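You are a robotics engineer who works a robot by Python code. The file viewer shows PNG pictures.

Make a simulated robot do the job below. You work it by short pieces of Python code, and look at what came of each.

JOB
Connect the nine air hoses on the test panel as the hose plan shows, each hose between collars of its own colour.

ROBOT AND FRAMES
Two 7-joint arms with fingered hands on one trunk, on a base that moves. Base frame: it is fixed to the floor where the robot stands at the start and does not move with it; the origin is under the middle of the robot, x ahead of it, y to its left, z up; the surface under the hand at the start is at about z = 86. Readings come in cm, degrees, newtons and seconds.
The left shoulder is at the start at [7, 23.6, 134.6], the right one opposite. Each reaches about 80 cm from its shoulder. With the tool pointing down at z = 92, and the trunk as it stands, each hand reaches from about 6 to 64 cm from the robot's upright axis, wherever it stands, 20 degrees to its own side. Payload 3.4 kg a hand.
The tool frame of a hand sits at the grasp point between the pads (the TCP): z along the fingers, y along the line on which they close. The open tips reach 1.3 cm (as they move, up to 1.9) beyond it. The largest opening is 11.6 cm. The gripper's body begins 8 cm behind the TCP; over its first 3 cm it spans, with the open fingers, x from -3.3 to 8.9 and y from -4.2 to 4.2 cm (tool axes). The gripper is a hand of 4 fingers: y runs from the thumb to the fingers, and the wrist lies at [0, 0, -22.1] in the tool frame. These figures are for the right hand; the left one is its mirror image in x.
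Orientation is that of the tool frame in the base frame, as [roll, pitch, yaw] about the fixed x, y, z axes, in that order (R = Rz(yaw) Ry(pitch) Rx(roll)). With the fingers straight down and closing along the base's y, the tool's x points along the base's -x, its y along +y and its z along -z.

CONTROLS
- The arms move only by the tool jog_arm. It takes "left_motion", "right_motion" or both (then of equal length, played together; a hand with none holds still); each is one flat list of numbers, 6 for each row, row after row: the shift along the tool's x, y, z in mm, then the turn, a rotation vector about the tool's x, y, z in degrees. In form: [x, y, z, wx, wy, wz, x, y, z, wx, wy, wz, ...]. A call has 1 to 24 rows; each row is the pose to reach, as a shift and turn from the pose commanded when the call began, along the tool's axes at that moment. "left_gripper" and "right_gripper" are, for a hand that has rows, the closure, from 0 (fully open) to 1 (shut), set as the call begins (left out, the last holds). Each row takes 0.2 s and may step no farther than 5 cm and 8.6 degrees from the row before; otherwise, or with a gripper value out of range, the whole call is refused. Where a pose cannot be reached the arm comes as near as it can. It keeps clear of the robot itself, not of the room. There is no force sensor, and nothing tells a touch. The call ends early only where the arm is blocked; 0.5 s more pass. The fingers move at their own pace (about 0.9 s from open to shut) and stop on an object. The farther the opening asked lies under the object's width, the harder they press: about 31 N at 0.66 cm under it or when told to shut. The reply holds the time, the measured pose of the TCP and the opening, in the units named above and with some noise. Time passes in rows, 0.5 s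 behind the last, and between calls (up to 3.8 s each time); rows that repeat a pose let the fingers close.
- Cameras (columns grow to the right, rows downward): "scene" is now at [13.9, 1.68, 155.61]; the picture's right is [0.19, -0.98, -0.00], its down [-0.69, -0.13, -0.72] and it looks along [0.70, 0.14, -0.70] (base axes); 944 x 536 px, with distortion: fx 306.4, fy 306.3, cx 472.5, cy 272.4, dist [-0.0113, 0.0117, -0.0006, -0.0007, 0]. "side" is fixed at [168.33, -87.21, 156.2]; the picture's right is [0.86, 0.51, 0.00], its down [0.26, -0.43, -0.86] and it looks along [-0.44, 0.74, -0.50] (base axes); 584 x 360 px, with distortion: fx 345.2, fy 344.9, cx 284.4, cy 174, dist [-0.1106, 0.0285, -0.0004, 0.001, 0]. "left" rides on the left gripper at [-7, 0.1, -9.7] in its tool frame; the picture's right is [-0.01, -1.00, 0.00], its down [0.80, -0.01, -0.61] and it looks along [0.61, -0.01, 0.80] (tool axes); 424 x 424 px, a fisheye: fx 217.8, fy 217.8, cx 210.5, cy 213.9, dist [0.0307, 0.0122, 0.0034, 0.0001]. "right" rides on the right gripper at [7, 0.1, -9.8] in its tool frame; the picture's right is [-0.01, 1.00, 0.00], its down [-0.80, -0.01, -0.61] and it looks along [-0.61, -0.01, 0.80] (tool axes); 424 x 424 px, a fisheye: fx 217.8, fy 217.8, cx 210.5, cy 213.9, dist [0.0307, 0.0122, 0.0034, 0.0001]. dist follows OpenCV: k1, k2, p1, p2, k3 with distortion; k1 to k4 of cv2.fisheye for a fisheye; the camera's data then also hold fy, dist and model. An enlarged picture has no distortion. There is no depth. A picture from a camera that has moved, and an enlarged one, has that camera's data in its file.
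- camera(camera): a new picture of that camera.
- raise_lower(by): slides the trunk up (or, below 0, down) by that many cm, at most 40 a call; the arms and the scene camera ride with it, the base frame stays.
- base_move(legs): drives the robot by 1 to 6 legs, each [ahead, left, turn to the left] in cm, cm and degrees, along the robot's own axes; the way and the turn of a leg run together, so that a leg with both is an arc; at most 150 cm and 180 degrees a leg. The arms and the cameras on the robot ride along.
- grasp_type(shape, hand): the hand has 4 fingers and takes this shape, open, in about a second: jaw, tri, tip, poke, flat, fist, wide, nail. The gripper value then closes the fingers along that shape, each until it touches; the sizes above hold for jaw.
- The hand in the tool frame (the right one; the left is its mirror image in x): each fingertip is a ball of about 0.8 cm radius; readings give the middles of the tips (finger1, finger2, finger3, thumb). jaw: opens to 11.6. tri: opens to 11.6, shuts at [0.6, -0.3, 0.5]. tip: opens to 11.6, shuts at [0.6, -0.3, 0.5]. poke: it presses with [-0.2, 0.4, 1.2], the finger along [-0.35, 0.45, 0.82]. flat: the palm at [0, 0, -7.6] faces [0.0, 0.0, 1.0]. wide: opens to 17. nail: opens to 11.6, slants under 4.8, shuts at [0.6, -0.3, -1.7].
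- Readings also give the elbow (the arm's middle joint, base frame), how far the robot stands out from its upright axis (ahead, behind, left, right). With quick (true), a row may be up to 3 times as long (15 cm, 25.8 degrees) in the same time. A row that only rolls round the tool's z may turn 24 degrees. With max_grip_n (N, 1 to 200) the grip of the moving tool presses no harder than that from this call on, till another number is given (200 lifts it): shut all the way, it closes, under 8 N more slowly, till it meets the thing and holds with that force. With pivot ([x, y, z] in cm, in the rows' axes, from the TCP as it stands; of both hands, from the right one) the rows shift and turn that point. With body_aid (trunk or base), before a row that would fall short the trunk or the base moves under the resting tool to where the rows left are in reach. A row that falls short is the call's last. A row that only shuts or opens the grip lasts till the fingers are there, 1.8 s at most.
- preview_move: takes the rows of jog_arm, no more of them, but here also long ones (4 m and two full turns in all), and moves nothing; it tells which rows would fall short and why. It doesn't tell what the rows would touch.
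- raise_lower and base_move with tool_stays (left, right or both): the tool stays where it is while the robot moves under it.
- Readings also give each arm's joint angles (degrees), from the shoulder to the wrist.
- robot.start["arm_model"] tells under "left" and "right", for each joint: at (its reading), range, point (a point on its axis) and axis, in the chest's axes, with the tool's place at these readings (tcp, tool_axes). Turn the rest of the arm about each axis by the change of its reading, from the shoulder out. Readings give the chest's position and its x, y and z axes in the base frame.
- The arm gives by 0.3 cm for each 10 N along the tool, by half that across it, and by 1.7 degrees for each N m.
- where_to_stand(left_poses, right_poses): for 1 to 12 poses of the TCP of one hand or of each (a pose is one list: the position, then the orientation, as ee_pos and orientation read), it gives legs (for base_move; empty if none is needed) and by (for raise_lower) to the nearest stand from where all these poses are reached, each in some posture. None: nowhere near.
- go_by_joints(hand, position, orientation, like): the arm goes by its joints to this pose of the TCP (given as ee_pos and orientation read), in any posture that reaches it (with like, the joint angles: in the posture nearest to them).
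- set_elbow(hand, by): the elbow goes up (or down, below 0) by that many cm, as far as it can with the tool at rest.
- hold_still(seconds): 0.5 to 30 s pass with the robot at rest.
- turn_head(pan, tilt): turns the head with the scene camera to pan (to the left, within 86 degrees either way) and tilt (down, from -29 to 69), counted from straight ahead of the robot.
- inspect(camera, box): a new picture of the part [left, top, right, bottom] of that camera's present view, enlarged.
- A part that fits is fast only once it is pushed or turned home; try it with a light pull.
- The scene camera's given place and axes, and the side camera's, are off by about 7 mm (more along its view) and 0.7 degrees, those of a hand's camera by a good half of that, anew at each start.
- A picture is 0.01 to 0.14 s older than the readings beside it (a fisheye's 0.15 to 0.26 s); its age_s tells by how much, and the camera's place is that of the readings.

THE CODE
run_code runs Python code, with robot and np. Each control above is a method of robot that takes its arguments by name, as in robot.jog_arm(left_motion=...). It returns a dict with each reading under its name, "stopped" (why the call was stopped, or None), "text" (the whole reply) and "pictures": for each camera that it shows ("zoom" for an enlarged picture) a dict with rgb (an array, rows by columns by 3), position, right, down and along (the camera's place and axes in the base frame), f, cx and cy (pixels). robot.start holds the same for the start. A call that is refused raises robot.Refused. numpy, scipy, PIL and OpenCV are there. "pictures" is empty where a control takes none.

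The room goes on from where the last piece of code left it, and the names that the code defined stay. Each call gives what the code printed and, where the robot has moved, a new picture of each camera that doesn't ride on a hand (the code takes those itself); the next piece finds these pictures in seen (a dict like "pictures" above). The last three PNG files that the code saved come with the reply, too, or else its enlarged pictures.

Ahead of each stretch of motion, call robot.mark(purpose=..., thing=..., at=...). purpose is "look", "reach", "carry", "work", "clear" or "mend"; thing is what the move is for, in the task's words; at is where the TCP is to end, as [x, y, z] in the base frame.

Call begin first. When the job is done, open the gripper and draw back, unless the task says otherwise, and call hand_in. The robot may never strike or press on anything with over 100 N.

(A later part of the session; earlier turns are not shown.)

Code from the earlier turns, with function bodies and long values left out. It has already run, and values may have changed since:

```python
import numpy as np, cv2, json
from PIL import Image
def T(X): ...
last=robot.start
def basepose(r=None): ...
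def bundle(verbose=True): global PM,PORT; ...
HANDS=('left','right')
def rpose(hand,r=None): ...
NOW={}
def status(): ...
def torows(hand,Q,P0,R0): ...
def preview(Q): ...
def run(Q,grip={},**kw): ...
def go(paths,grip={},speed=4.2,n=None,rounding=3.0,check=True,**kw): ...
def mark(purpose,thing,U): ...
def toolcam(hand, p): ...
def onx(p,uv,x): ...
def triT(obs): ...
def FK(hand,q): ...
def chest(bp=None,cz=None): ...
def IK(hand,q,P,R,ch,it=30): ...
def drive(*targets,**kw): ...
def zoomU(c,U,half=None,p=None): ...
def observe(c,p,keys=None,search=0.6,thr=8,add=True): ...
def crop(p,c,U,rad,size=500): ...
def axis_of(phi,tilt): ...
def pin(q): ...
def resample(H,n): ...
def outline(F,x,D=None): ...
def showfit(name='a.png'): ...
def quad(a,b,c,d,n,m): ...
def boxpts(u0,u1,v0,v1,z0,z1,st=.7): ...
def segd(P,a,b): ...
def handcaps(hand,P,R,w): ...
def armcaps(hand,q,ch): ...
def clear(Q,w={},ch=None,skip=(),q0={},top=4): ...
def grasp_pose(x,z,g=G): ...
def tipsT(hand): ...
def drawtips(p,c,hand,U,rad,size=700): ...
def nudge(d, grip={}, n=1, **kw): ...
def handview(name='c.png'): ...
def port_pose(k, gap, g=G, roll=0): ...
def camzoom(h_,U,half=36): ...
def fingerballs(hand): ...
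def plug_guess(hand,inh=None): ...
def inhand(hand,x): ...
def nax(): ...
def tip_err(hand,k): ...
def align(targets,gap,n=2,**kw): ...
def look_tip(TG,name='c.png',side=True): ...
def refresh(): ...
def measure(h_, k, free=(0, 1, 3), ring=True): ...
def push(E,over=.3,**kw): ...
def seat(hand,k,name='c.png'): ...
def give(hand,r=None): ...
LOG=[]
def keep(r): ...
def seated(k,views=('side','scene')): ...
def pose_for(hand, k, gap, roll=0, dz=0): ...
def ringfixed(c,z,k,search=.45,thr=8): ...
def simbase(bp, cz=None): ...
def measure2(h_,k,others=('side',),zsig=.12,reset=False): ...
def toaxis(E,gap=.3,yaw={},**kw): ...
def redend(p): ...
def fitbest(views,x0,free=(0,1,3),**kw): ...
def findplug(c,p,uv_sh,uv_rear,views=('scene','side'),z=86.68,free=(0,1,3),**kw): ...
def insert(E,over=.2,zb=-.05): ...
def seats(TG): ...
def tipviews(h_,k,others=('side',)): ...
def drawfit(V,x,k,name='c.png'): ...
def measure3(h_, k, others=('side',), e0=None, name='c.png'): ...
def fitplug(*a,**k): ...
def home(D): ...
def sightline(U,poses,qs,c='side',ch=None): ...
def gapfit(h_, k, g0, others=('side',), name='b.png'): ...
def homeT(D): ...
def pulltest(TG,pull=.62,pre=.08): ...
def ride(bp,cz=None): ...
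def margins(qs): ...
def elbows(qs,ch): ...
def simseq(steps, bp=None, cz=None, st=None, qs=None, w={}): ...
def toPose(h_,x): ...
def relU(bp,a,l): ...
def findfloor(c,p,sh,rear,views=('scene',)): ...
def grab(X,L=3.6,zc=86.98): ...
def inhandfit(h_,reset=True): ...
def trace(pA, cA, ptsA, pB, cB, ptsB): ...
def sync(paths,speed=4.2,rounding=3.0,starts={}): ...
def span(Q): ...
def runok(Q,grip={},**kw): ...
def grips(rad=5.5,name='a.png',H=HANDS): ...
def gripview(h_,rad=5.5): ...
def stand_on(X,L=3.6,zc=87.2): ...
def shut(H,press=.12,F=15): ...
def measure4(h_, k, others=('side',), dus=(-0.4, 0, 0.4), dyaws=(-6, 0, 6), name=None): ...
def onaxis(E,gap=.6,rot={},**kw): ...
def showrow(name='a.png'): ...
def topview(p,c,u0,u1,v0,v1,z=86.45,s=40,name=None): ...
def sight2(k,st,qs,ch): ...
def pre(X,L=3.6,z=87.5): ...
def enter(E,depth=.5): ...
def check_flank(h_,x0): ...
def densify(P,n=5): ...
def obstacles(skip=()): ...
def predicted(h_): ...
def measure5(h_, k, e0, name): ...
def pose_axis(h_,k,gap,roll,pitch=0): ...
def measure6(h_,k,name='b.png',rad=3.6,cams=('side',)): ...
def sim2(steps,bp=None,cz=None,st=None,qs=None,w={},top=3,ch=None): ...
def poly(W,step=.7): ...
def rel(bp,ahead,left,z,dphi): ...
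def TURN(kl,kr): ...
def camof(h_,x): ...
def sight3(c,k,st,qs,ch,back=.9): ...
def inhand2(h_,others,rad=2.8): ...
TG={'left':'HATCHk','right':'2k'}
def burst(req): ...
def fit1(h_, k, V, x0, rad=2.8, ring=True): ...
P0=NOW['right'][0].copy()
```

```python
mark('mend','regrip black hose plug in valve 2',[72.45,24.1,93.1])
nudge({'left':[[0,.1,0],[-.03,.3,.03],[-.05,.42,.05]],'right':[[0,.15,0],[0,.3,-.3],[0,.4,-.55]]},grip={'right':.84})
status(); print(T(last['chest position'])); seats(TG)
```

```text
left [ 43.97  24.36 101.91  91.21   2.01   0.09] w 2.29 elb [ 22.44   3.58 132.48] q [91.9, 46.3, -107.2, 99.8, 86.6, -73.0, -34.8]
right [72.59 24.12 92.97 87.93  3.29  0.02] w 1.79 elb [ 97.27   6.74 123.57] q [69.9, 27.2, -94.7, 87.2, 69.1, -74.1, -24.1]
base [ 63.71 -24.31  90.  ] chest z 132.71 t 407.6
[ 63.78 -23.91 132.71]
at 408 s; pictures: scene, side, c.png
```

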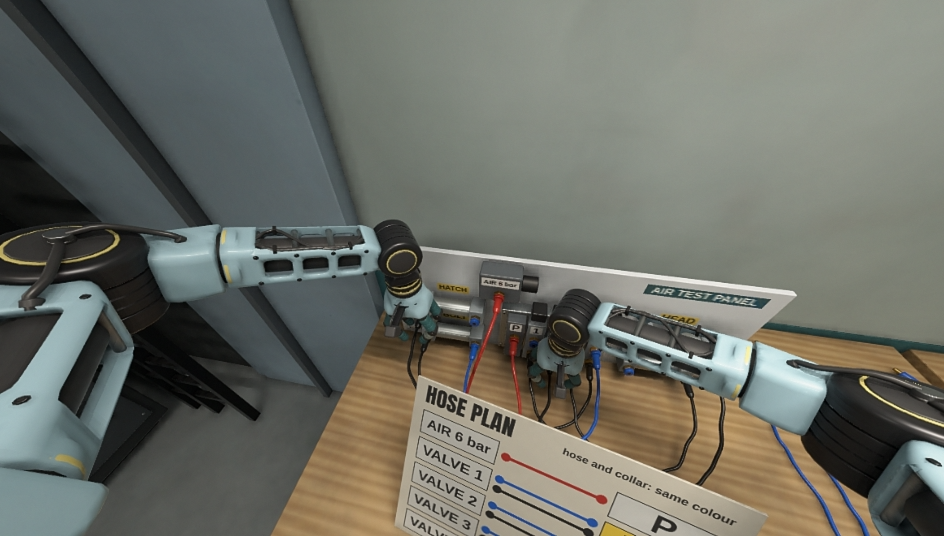

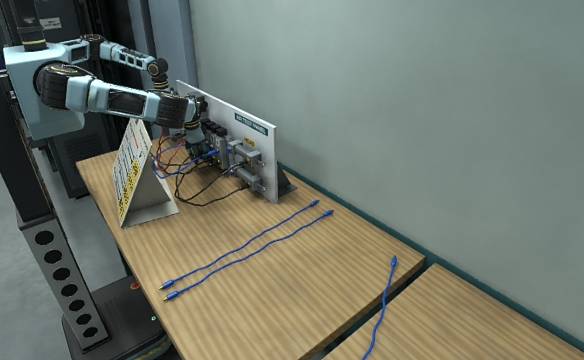

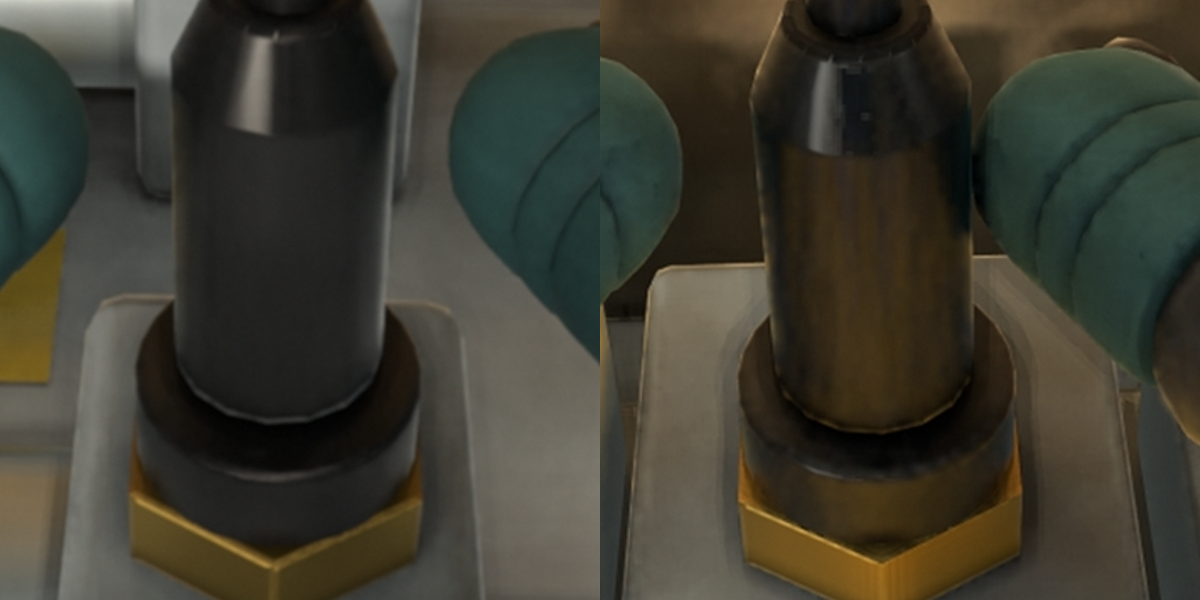

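```python
mark('work','press black hose plugs home in valve 2 and HATCH',[72.4,24.3,93])
nudge({'left':[[-.08,0,0]]*2,'right':[[-.2,0,.05]]*2},grip={'left':1,'right':1},max_grip_n=22)
print(last['left_fingertips'],last['right_fingertips'])
homeT({'left':[0,1.05,0],'right':[0,.95,0]}); print(T(last['chest position']))
seats(TG)
```

```text
[[-1.94, 0.89, 0.54], [1.95, 1.45, 0.5], [1.98, -1.43, 0.46], [-1.88, -0.99, 0.51]] [[1.81, 0.89, 0.64], [-1.94, 1.71, 0.39], [-1.92, -1.28, 0.54], [1.99, -1.06, 0.62]]
left moved [0.09 0.25 0.04] asked [0, 1.05, 0] [[-1.84, 0.66, 0.59], [1.87, 1.08, 0.4], [1.92, -1.2, 0.47], [-1.83, -0.94, 0.59]] 0.01
right moved [0.06 0.03 0.05] asked [0, 0.95, 0] [[1.81, 0.89, 0.64], [-1.91, 1.3, 0.37], [-1.95, -1.0, 0.45], [1.99, -1.06, 0.62]] 0.1
chest [-0.07 -0.83 -0.12]
[ 63.73 -24.75 132.59]
at 410 s; pictures: scene, side, c.png
```

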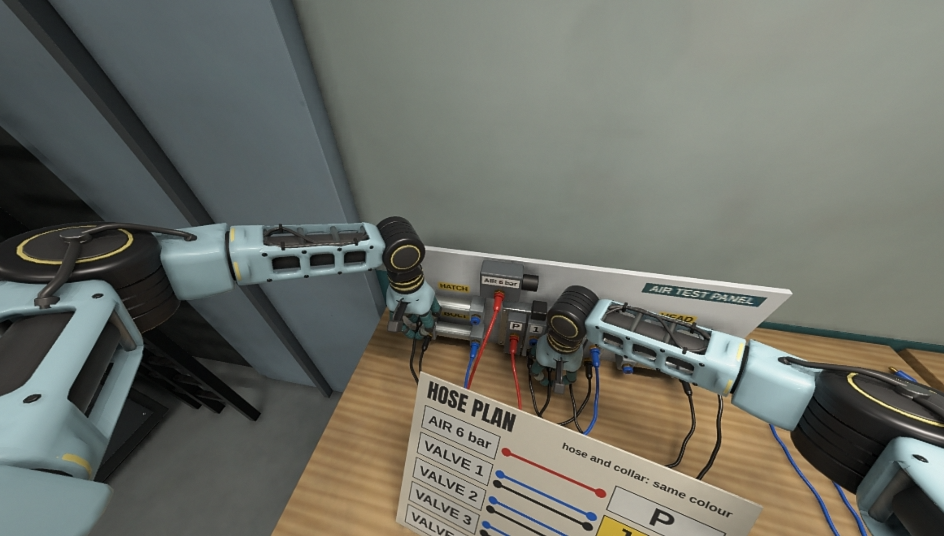

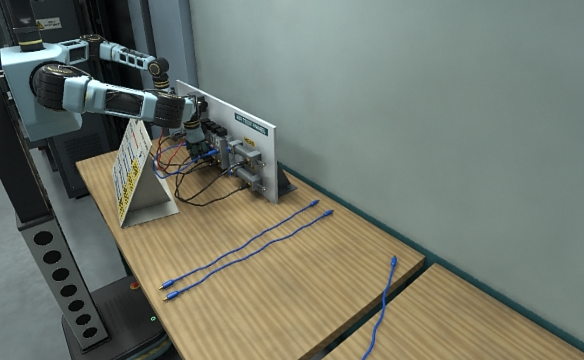

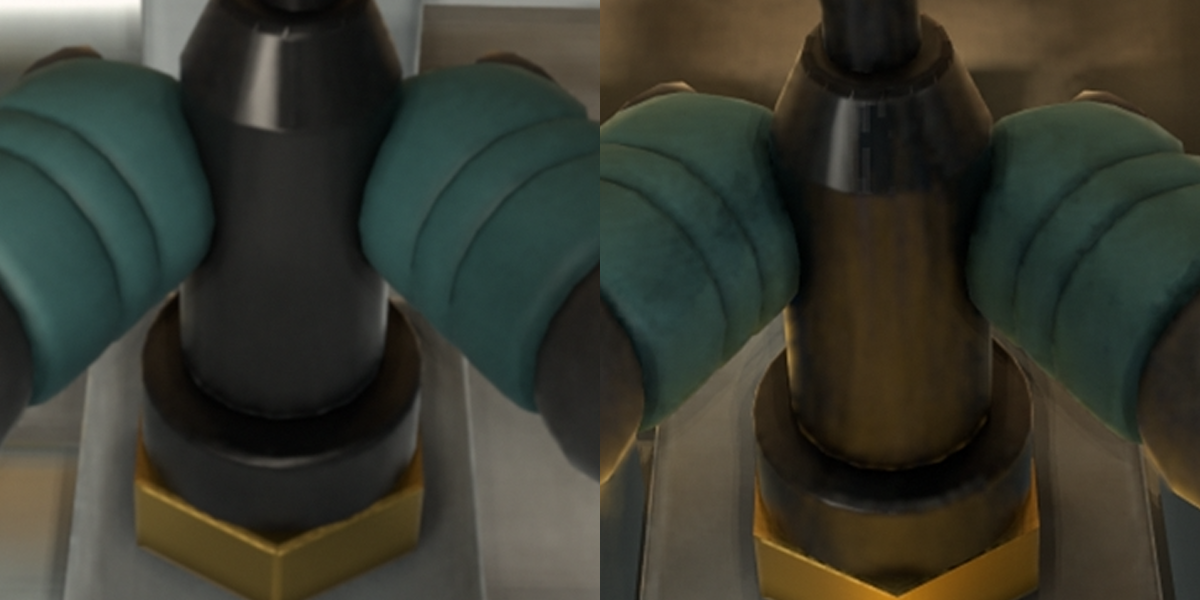

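```python
mark('work','pull test of black hose plugs in valve 2 and HATCH',NOW['right'][0])
pulltest(TG,pull=1.4,pre=-.25); print(T(last['chest position']))
```

```text
left moved under pull [-0.03 -0.17 -0.15] [[-1.84, 0.66, 0.59], [1.87, 1.08, 0.4], [1.92, -1.2, 0.47], [-1.83, -0.94, 0.59]]
right moved under pull [-0.01 -0.13 -0.04] [[1.81, 0.89, 0.64], [-1.91, 1.3, 0.37], [-1.95, -1.0, 0.45], [1.99, -1.06, 0.62]]
chest [0.03 1.14 0.1 ]
[ 63.76 -23.61 132.69]
at 411 s; pictures: scene, side, c.png
```

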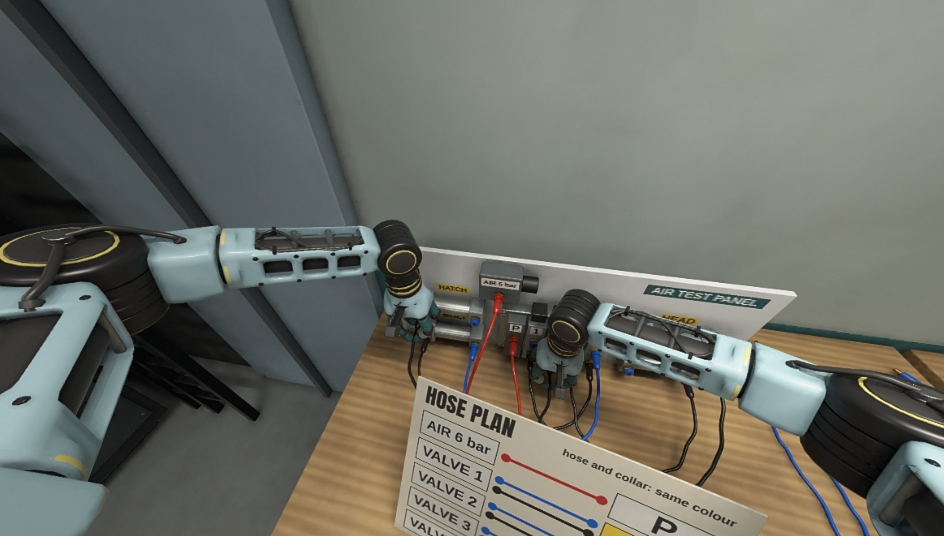

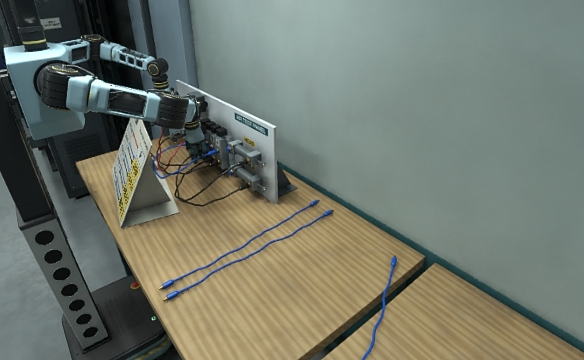

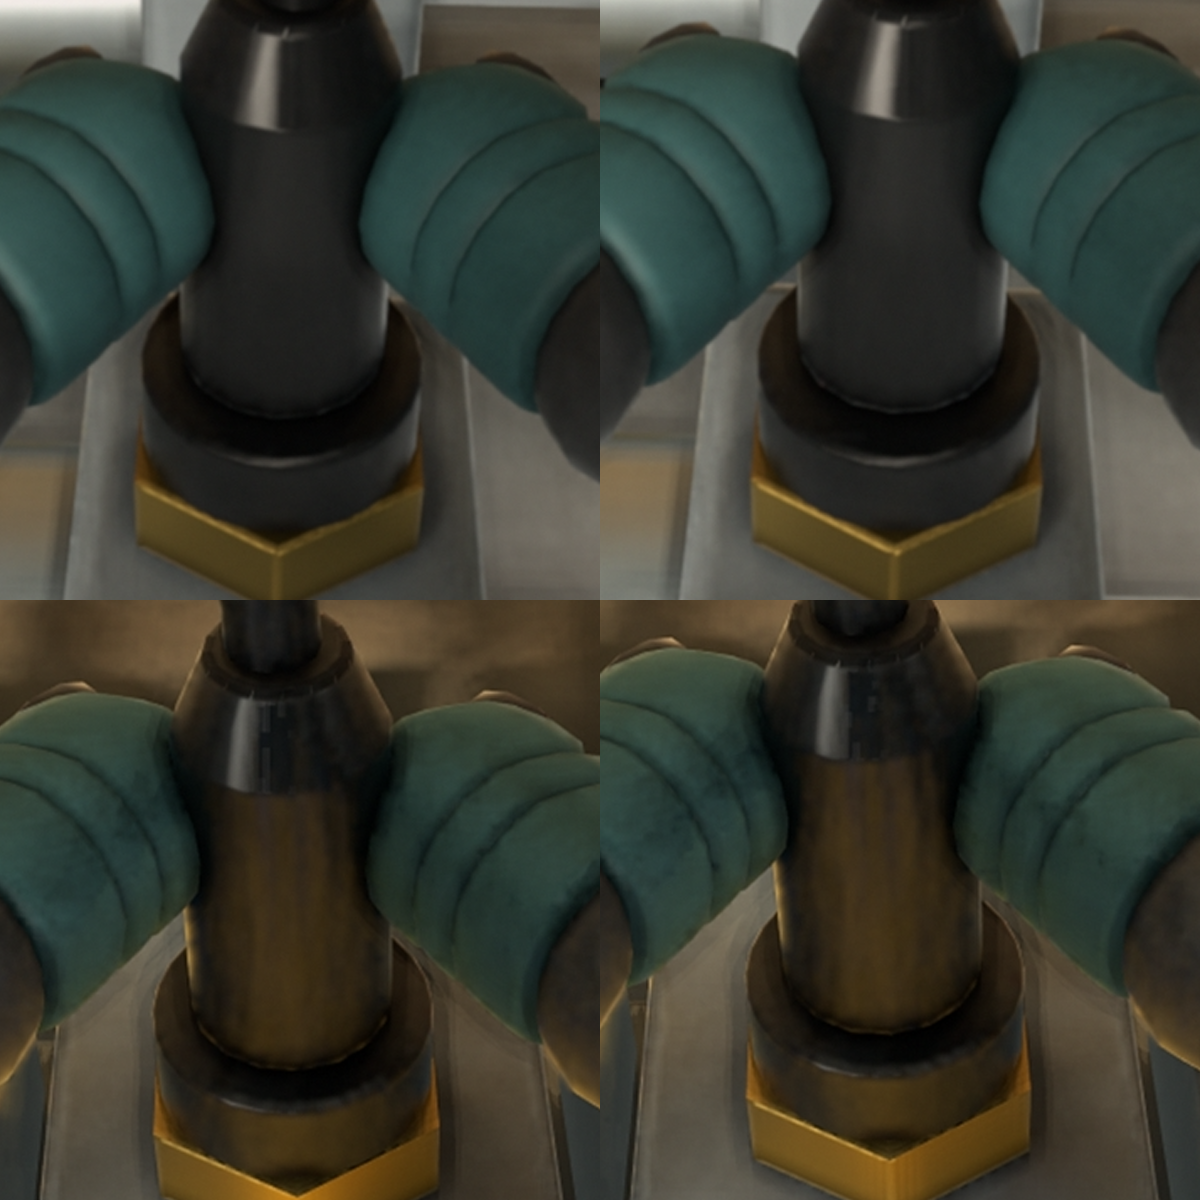

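```python
P0={h_:NOW[h_][0].copy() for h_ in HANDS}
nudge({'left':[[0,0,0],[0,-.05,0]],'right':[[0,-.15,0],[0,-.3,0]]})
print({h_:NOW[h_][0]-P0[h_] for h_ in HANDS},T(last['chest position'])); A=np.hstack([seat(h_,k)['rgb'] for h_,k in TG.items()])
Image.fromarray(A).save('c.png')
```

```text
{'left': array([-0.02, -0.04,  0.02]), 'right': array([-0.05, -0.12, -0.16])} [ 63.75 -23.42 132.65]
at 412 s; pictures: scene, side, c.png
```

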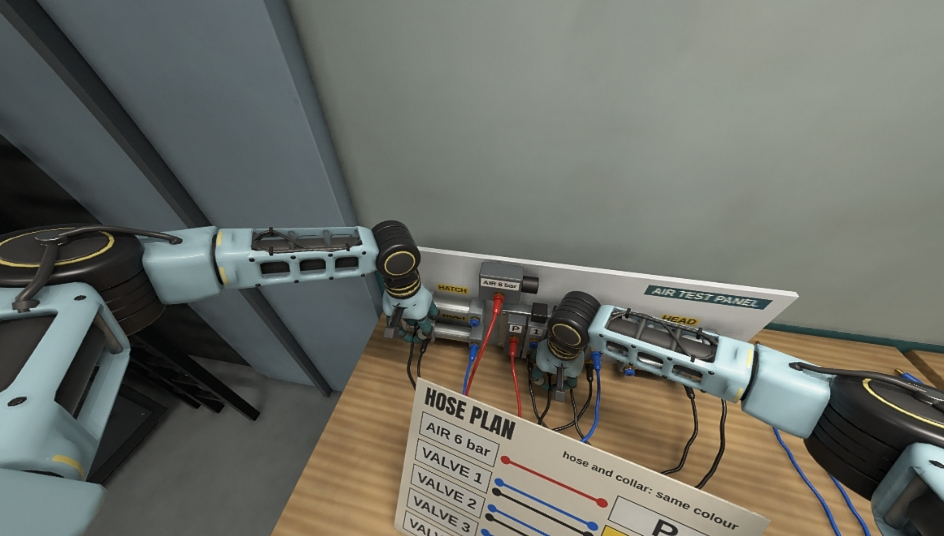

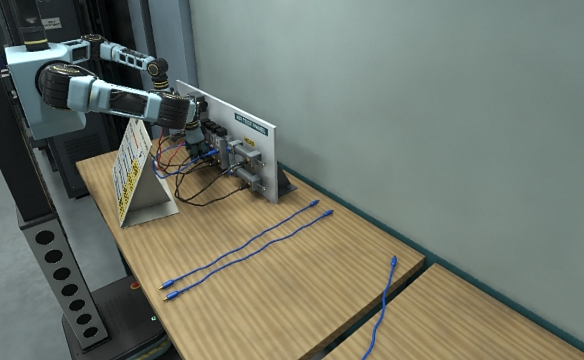

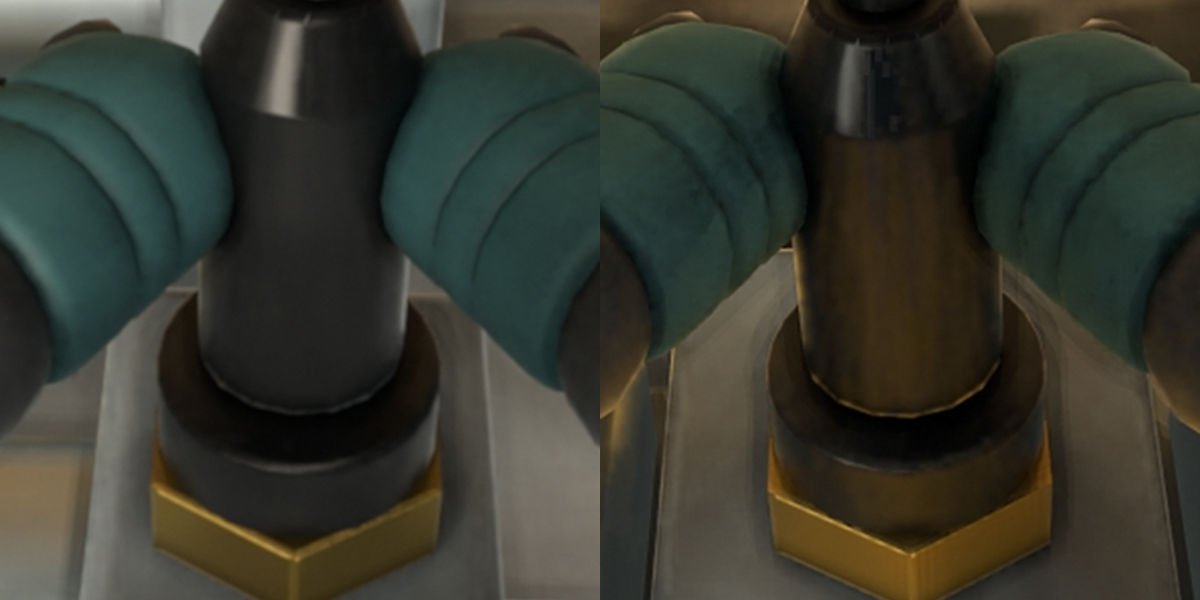

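```python
P0={h_:NOW[h_][0].copy() for h_ in HANDS}
nudge({'left':[[0,-.05,0],[0,-.12,0]],'right':[[0,.2,0],[0,.3,0]]},grip={'right':.84})
print({h_:NOW[h_][0]-P0[h_] for h_ in HANDS},T(last['chest position'])); seats(TG)
```

```text
{'left': array([-0.01, -0.1 ,  0.06]), 'right': array([ 0.11, -0.3 ,  0.02])} [ 63.75 -23.58 132.7 ]
at 413 s; pictures: scene, side, c.png
```

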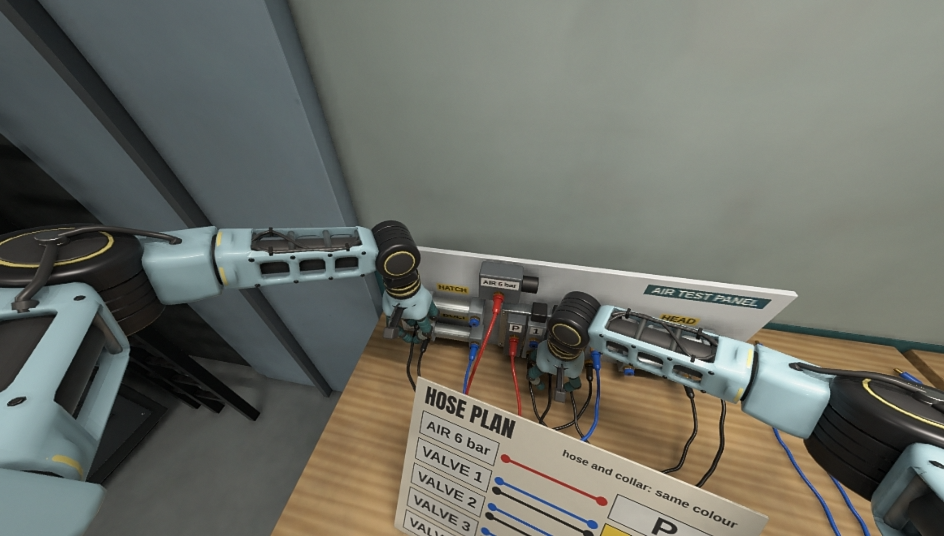

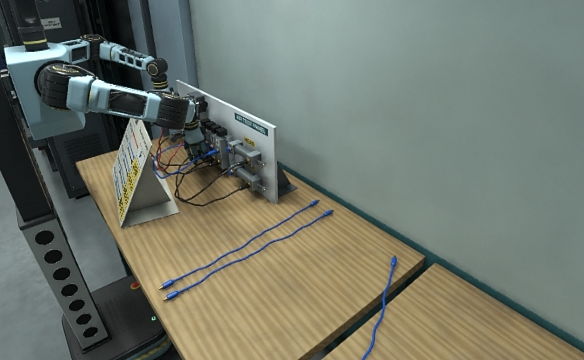

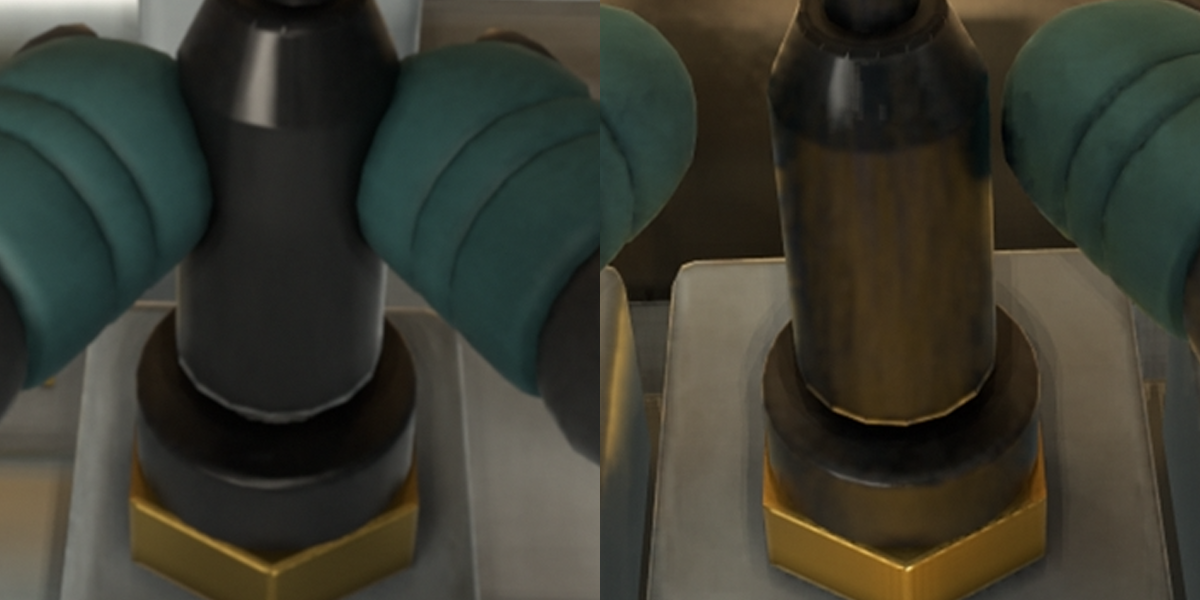

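```python
P0={h_:NOW[h_][0].copy() for h_ in HANDS}
mark('work','pull test of black hose plug in HATCH',NOW['left'][0]-[0,.3,0])
nudge({'left':[[0,-.2,0],[0,-.4,0]],'right':[[0,-.05,0],[0,-.1,0]]})
print({h_:NOW[h_][0]-P0[h_] for h_ in HANDS},T(last['chest position'])); seats(TG)
```

```text
{'left': array([-0.02, -0.87, -0.12]), 'right': array([-0.05, -0.08,  0.01])} [ 63.74 -23.97 132.69]
at 414 s; pictures: scene, side, c.png
```

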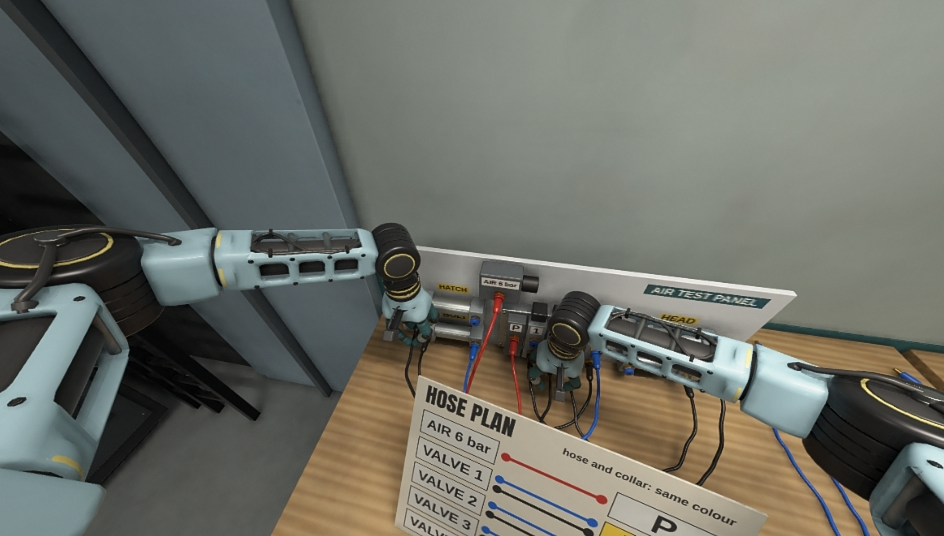

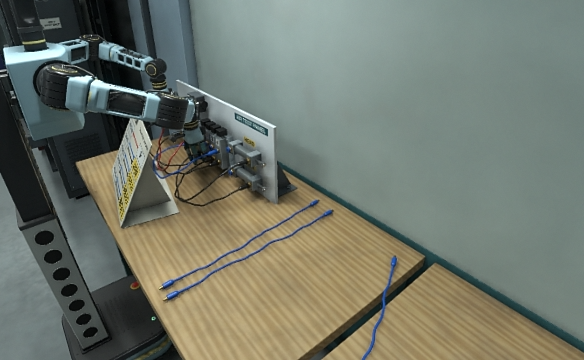

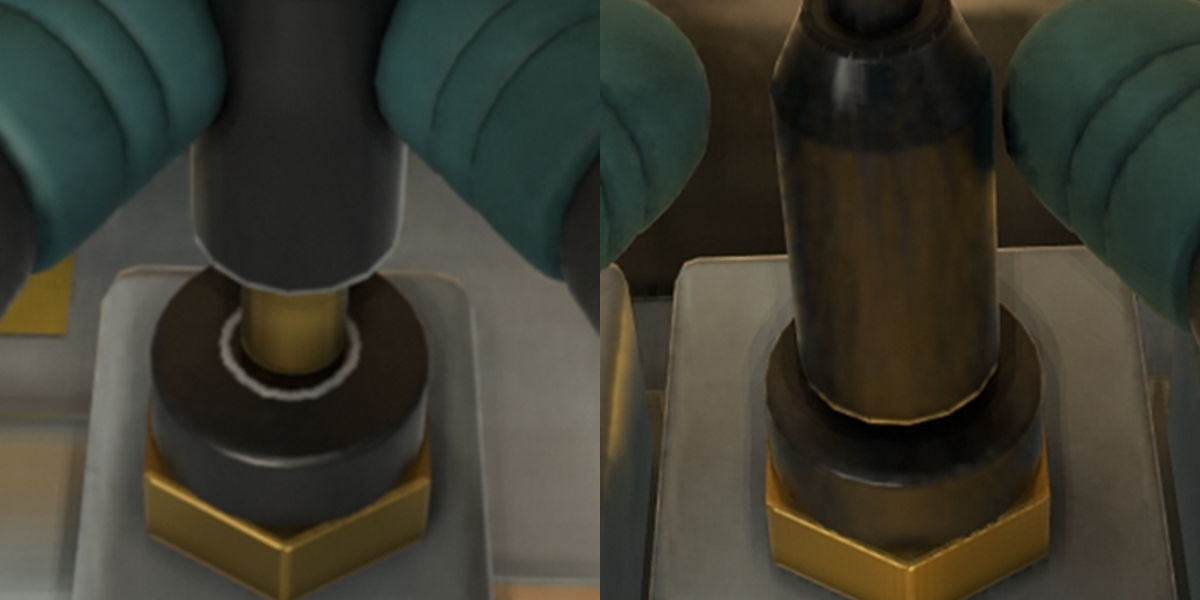

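```python
for r in LOG:
    L=rpose('left',r)[0]; R_=rpose('right',r)[0]; near=[]
    for h_,P in (('left',L),('right',R_)):
        k=min(PORT,key=lambda k:np.linalg.norm(PORT[k]-P-[0,3.6,0])); d=PORT[k]-P-[0,3.6,0]
        if np.linalg.norm(d)<1.9: near.append('%s %s v%.2f z%.2f w%.2f'%(h_[0],k,-d[1],-d[2],r[h_+'_width']))
    if near:
        bp=basepose(r); print('%.1f'%r['time_s'],'chest %.2f'%(T(r['chest position'])[1]-bp[1]),' | '.join(near))
```

```text
52.4 chest 0.40 l 1k v-1.57 z0.60 w0.69
53.8 chest 0.24 l 1k v-0.57 z0.94 w0.69
55.2 chest 0.00 l 1k v0.04 z0.78 w0.69
55.8 chest 0.42 l 1k v-0.00 z0.81 w0.69
56.6 chest 0.35 l 1k v0.07 z0.82 w2.36
82.8 chest 0.39 r P v-1.55 z0.80 w0.86
107.9 chest -0.23 r P v-1.05 z0.61 w1.06
109.0 chest 0.49 r P v-1.28 z0.58 w0.97
110.1 chest 0.50 r P v-1.51 z0.88 w0.88
111.3 chest 0.43 r P v-0.95 z1.04 w0.73
112.7 chest 0.29 r P v-0.10 z1.22 w0.81
114.1 chest 0.27 r P v0.46 z0.96 w0.64
117.9 chest 0.48 r P v0.70 z0.64 w1.66
119.0 chest 0.58 r P v-0.86 z0.38 w1.79
120.4 chest 0.60 r P v-0.85 z0.38 w0.00
121.6 chest 0.15 r P v-0.76 z0.34 w0.00
122.7 chest 0.29 r P v-0.50 z0.41 w0.00
123.7 chest 0.78 r P v-0.55 z0.51 w0.00
124.4 chest 0.55 r P v-0.55 z0.59 w2.01
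129.5 chest 0.51 l AIR v-0.94 z0.68 w1.10
130.9 chest 0.23 l AIR v0.11 z0.67 w1.10
132.0 chest 0.76 l AIR v-0.05 z0.65 w1.10
132.8 chest 0.59 l AIR v0.13 z0.69 w2.66
234.7 chest -0.01 l BOLTk v-1.10 z0.91 w0.06 | r 4k v-0.86 z0.61 w0.37
235.9 chest -0.57 l BOLTk v-0.48 z0.92 w0.06 | r 4k v-0.35 z0.66 w0.37
237.0 chest -0.58 l BOLTk v0.00 z0.75 w0.06 | r 4k v0.15 z0.61 w0.37
238.2 chest 0.27 l BOLTk v-0.19 z0.78 w0.05 | r 4k v0.06 z0.51 w0.37
239.4 chest 0.14 l BOLTk v0.08 z0.86 w2.55 | r 4k v0.01 z0.63 w2.66
289.1 chest 0.54 r HEADk v-1.74 z0.66 w0.79
290.2 chest 0.40 l 3k v-1.11 z0.75 w0.88 | r HEADk v-0.85 z1.01 w0.79
291.4 chest -0.33 l 3k v-0.50 z0.82 w0.88 | r HEADk v-0.18 z0.94 w0.78
292.7 chest -0.20 l 3k v0.00 z0.62 w0.88 | r HEADk v0.61 z1.22 w0.68
298.4 chest 0.45 l 3k v-0.12 z0.69 w0.88 | r HEADk v-0.43 z0.15 w2.40
299.5 chest 0.49 l 3k v-0.13 z0.69 w0.88 | r HEADk v-0.22 z0.16 w0.10
300.5 chest 0.45 l 3k v-0.19 z0.62 w0.88 | r HEADk v-0.07 z0.21 w0.00
302.5 chest -0.01 l 3k v-0.19 z0.63 w1.75 | r HEADk v0.07 z0.28 w0.00
303.5 chest 0.72 l 3k v0.15 z0.35 w1.75 | r HEADk v-0.14 z0.32 w0.00
304.5 chest 0.55 l 3k v-0.01 z0.45 w1.75 | r HEADk v-0.11 z0.33 w2.89
331.3 chest 0.47 l BOLTb v-0.53 z0.88 w0.70 | r 4b v-0.57 z0.81 w0.96
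338.1 chest 0.21 r 4b v-0.25 z0.69 w0.95
339.0 chest -0.00 r 4b v-0.34 z0.76 w0.95
340.2 chest 0.26 r 4b v-0.23 z0.09 w2.09
341.5 chest 0.08 l BOLTb v-1.02 z1.50 w0.49 | r 4b v-0.33 z0.11 w2.09
343.1 chest 0.32 r 4b v-0.18 z0.04 w2.09
344.2 chest 0.24 l BOLTb v-0.75 z1.51 w0.49 | r 4b v-0.29 z0.04 w2.09
345.4 chest 0.06 l BOLTb v-0.28 z1.36 w0.43 | r 4b v-0.32 z0.06 w2.09
346.5 chest 0.11 l BOLTb v0.04 z1.46 w0.43 | r 4b v-0.31 z0.05 w2.09
348.1 chest 0.32 l BOLTb v-0.15 z0.55 w2.38 | r 4b v-0.30 z0.04 w2.09
349.1 chest 0.33 l BOLTb v-0.06 z0.34 w0.27 | r 4b v-0.02 z0.26 w0.26
350.5 chest -0.16 l BOLTb v-0.07 z0.37 w0.10 | r 4b v0.41 z0.34 w0.17
351.6 chest 0.91 l BOLTb v-0.07 z0.36 w0.13 | r 4b v0.15 z0.33 w0.17
352.7 chest -0.07 l BOLTb v-0.11 z0.38 w2.53 | r 4b v0.22 z0.19 w2.50
402.1 chest 0.22 l HATCHk v-0.74 z0.86 w0.86 | r 2k v-0.73 z0.88 w0.88
403.5 chest -0.02 l HATCHk v0.25 z1.03 w0.63 | r 2k v0.51 z0.95 w0.81
405.4 chest 0.42 l HATCHk v-0.58 z0.20 w2.29 | r 2k v-0.30 z0.91 w0.61
407.6 chest 0.40 l HATCHk v-0.28 z0.32 w2.29 | r 2k v0.10 z0.18 w1.79
408.7 chest 0.39 l HATCHk v0.02 z0.35 w0.30 | r 2k v0.01 z0.18 w0.11
410.0 chest -0.40 l HATCHk v0.22 z0.43 w0.01 | r 2k v0.06 z0.15 w0.10
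410.9 chest 0.65 l HATCHk v0.07 z0.19 w0.01 | r 2k v0.02 z0.29 w0.10
411.7 chest 0.88 l HATCHk v0.04 z0.21 w0.01 | r 2k v-0.07 z0.08 w0.11
412.7 chest 0.75 l HATCHk v-0.14 z0.25 w0.01 | r 2k v-0.44 z0.08 w2.13
413.9 chest 0.36 l HATCHk v-0.92 z0.18 w0.01 | r 2k v-0.47 z0.07 w1.89
at 414 s; pictures: none, as the robot has not moved
```

```python
mark('work','press black hose plug home in HATCH',[43.9,24.7,101.8])
P0={h_:NOW[h_][0].copy() for h_ in HANDS}
nudge({'left':[[0,-.3,.02],[0,-.1,.04],[0,.3,.05],[0,.9,.05],[0,1.5,.05],[0,2.0,.05]],'right':[[0,0,0]]*3+[[0,.1,0],[0,.5,0],[0,.9,0]]})
print({h_:NOW[h_][0]-P0[h_] for h_ in HANDS},T(last['chest position']),last['left_fingertips'])
```

```text
{'left': array([0.06, 1.18, 0.24]), 'right': array([-0.17,  1.  ,  0.12])} [ 63.71 -24.47 132.73] [[-1.84, 0.66, 0.59], [1.87, 1.08, 0.4], [1.92, -1.2, 0.47], [-1.83, -0.94, 0.59]]
at 416 s; pictures: scene, side
```

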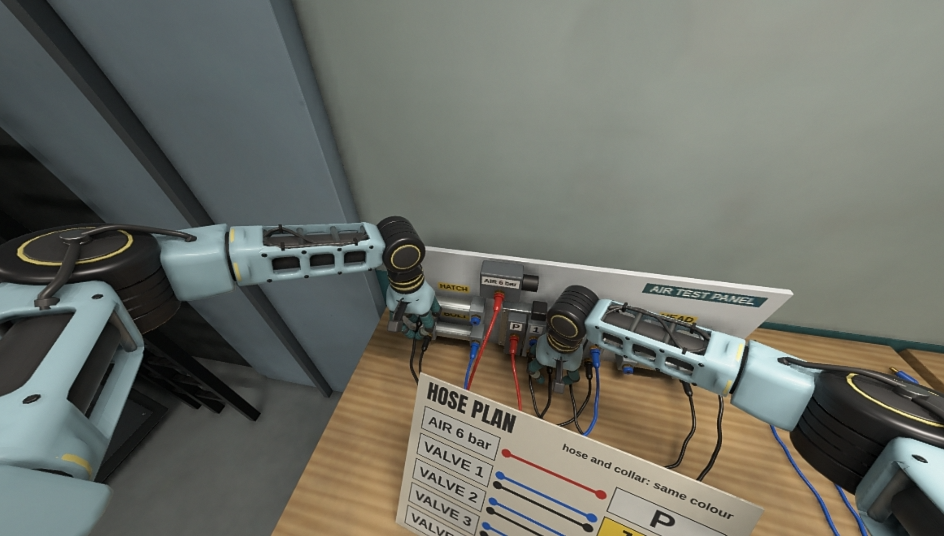

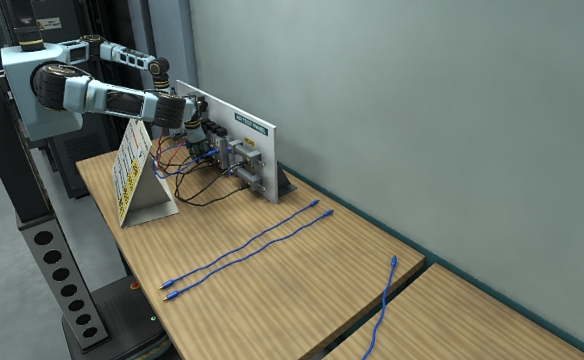

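```python
seats(TG)
```

```text
at 416 s; pictures: c.png
```

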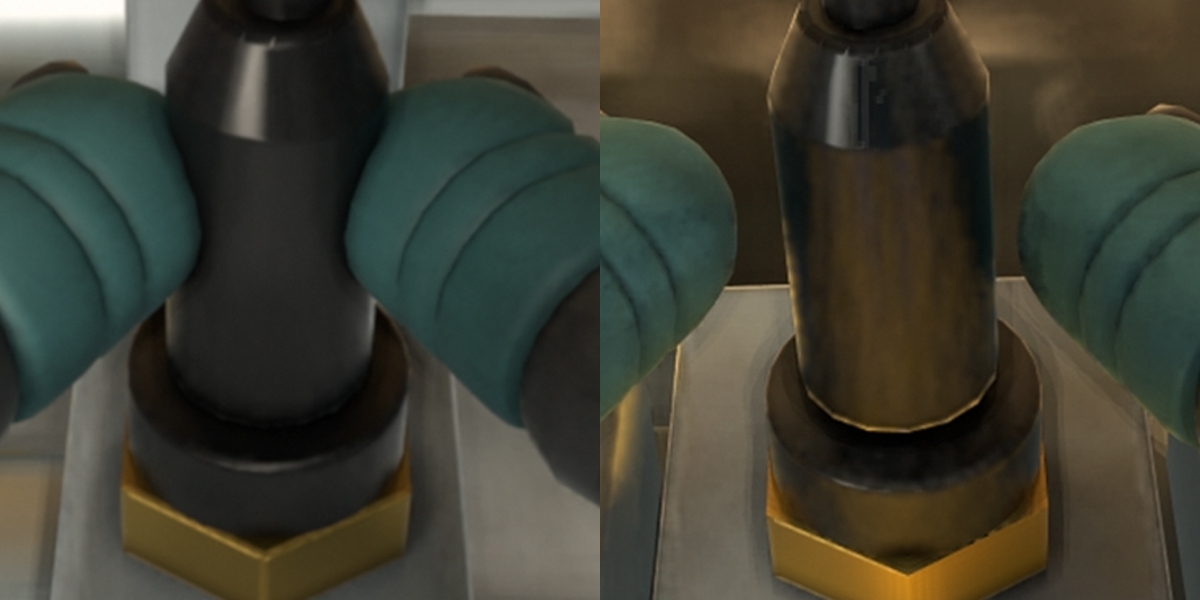

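```python
P0={h_:NOW[h_][0].copy() for h_ in HANDS}; V0=seat('left','HATCHk')
nudge({'left':[[0,.35,0],[0,.7,0]],'right':[[0,-.1,0],[0,-.3,0]]})
print({h_:NOW[h_][0]-P0[h_] for h_ in HANDS},T(last['chest position']),last['left_fingertips'],last['chest axes'])
```

```text
{'left': array([-0.04,  0.16,  0.02]), 'right': array([ 0.05, -0.39,  0.12])} [ 63.77 -24.75 132.6 ] [[-1.84, 0.66, 0.59], [1.87, 1.08, 0.4], [1.92, -1.2, 0.47], [-1.83, -0.94, 0.59]] [[0.3413, 0.94, 0.0043], [-0.94, 0.3413, -0.0003], [-0.0017, -0.004, 1.0]]
at 418 s; pictures: scene, side, c.png
```

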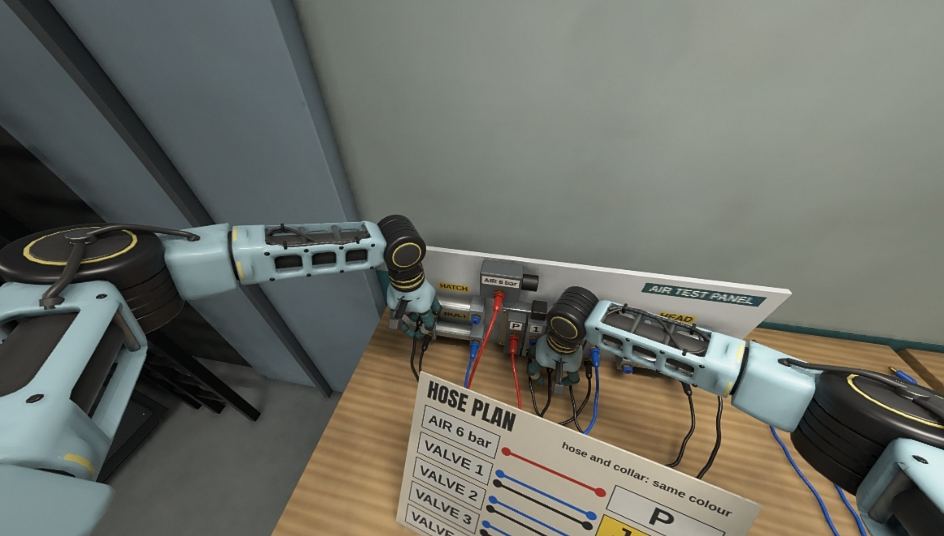

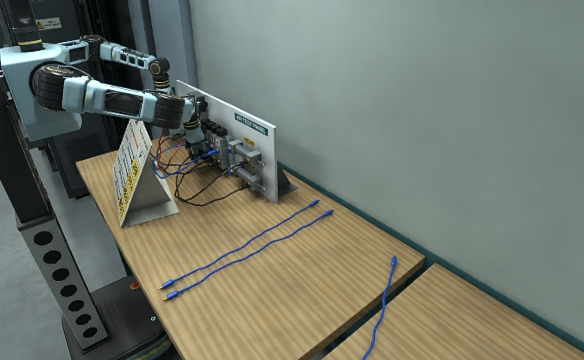

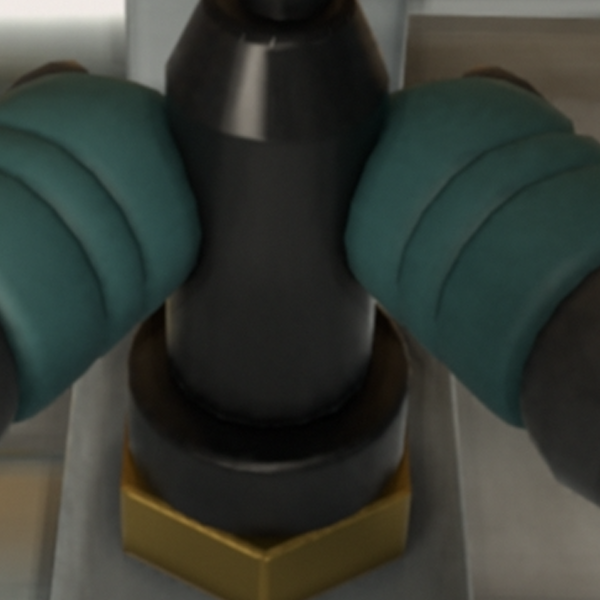

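```python
V1=seat('left','HATCHk'); g=lambda v:np.clip((v['rgb']/255.)**.6*255,0,255).astype(np.uint8)
Image.fromarray(np.hstack([g(V0),g(V1)])).save('c.png')
```

```text
at 418 s; pictures: c.png
```

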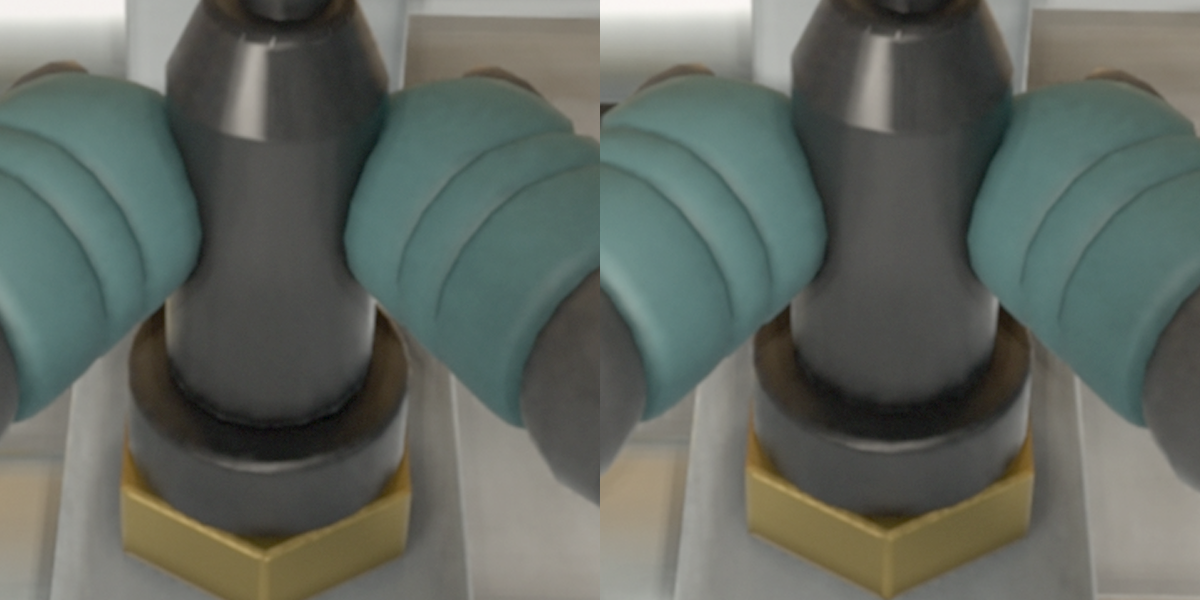

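```python
mark('work','pull test of black hose plug in HATCH',NOW['left'][0])
P0={h_:NOW[h_][0].copy() for h_ in HANDS}
nudge({'left':[[0,-.6,0],[0,-1.3,0],[0,-1.8,0],[0,-2.1,0]],'right':[[0,-.1,0],[0,-.3,0],[0,-.5,0],[0,-.6,0]]})
print({h_:NOW[h_][0]-P0[h_] for h_ in HANDS},T(last['chest position']),last['left_fingertips'],last['chest axes'])
```

```text
{'left': array([-0.18, -0.32, -0.09]), 'right': array([-0.06, -0.68, -0.1 ])} [ 63.84 -23.53 132.81] [[-1.84, 0.66, 0.59], [1.87, 1.08, 0.4], [1.92, -1.2, 0.47], [-1.83, -0.94, 0.59]] [[0.3414, 0.9399, -0.0054], [-0.9399, 0.3414, 0.0001], [0.0019, 0.005, 1.0]]
at 420 s; pictures: scene, side
```

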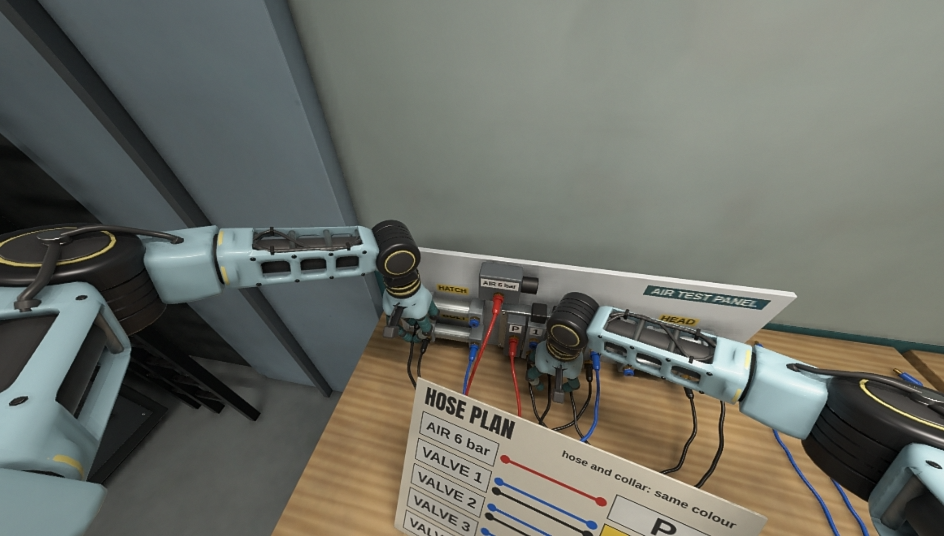

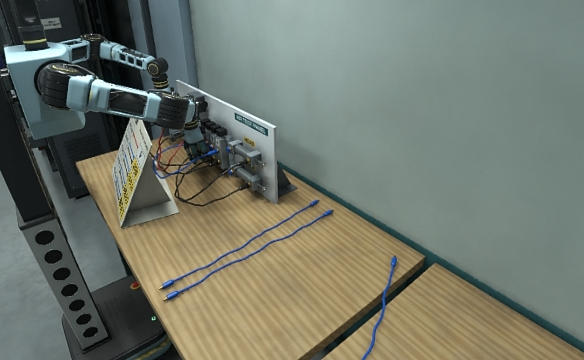

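```python
V2=seat('left','HATCHk'); Image.fromarray(np.hstack([g(V1),g(V2)])).save('c.png')
```

```text
at 420 s; pictures: c.png
```

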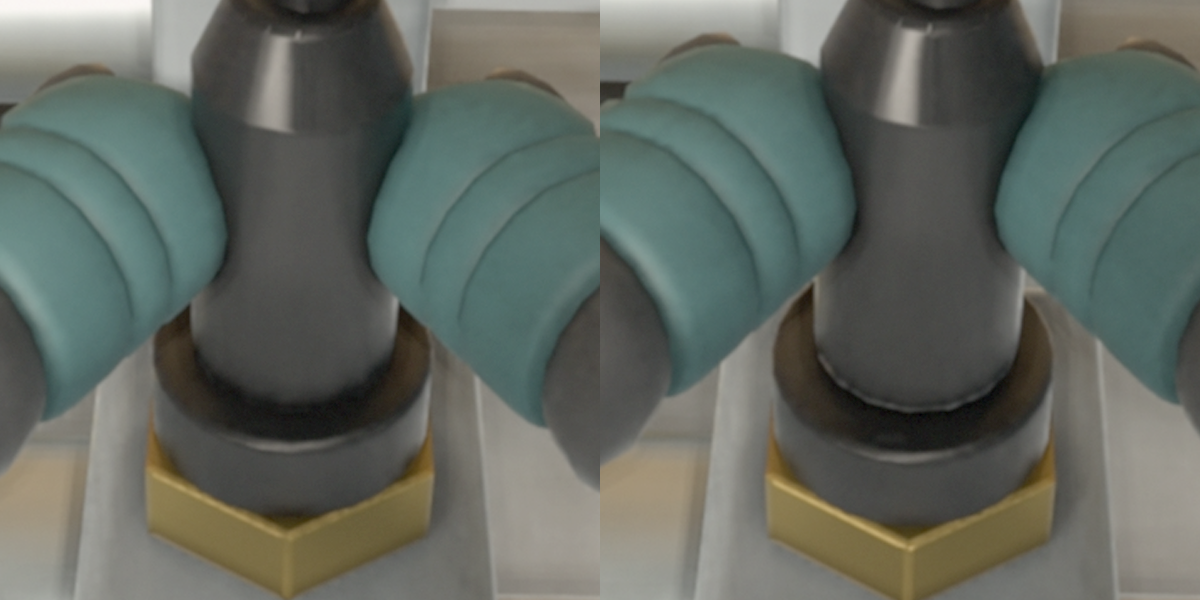

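```python
P0={h_:NOW[h_][0].copy() for h_ in HANDS}
nudge({'left':[[0,-.2,0],[0,-.4,0]]})
print({h_:NOW[h_][0]-P0[h_] for h_ in HANDS},T(last['chest position']),last['left_fingertips'],last['chest axes'])
```

```text
{'left': array([ 0.08, -0.54, -0.  ]), 'right': array([-0.01, -0.05,  0.01])} [ 63.71 -23.65 132.81] [[-1.84, 0.66, 0.59], [1.87, 1.08, 0.4], [1.92, -1.2, 0.47], [-1.83, -0.94, 0.59]] [[0.3412, 0.94, -0.0045], [-0.94, 0.3412, -0.0002], [0.0013, 0.0043, 1.0]]
at 421 s; pictures: scene, side
```

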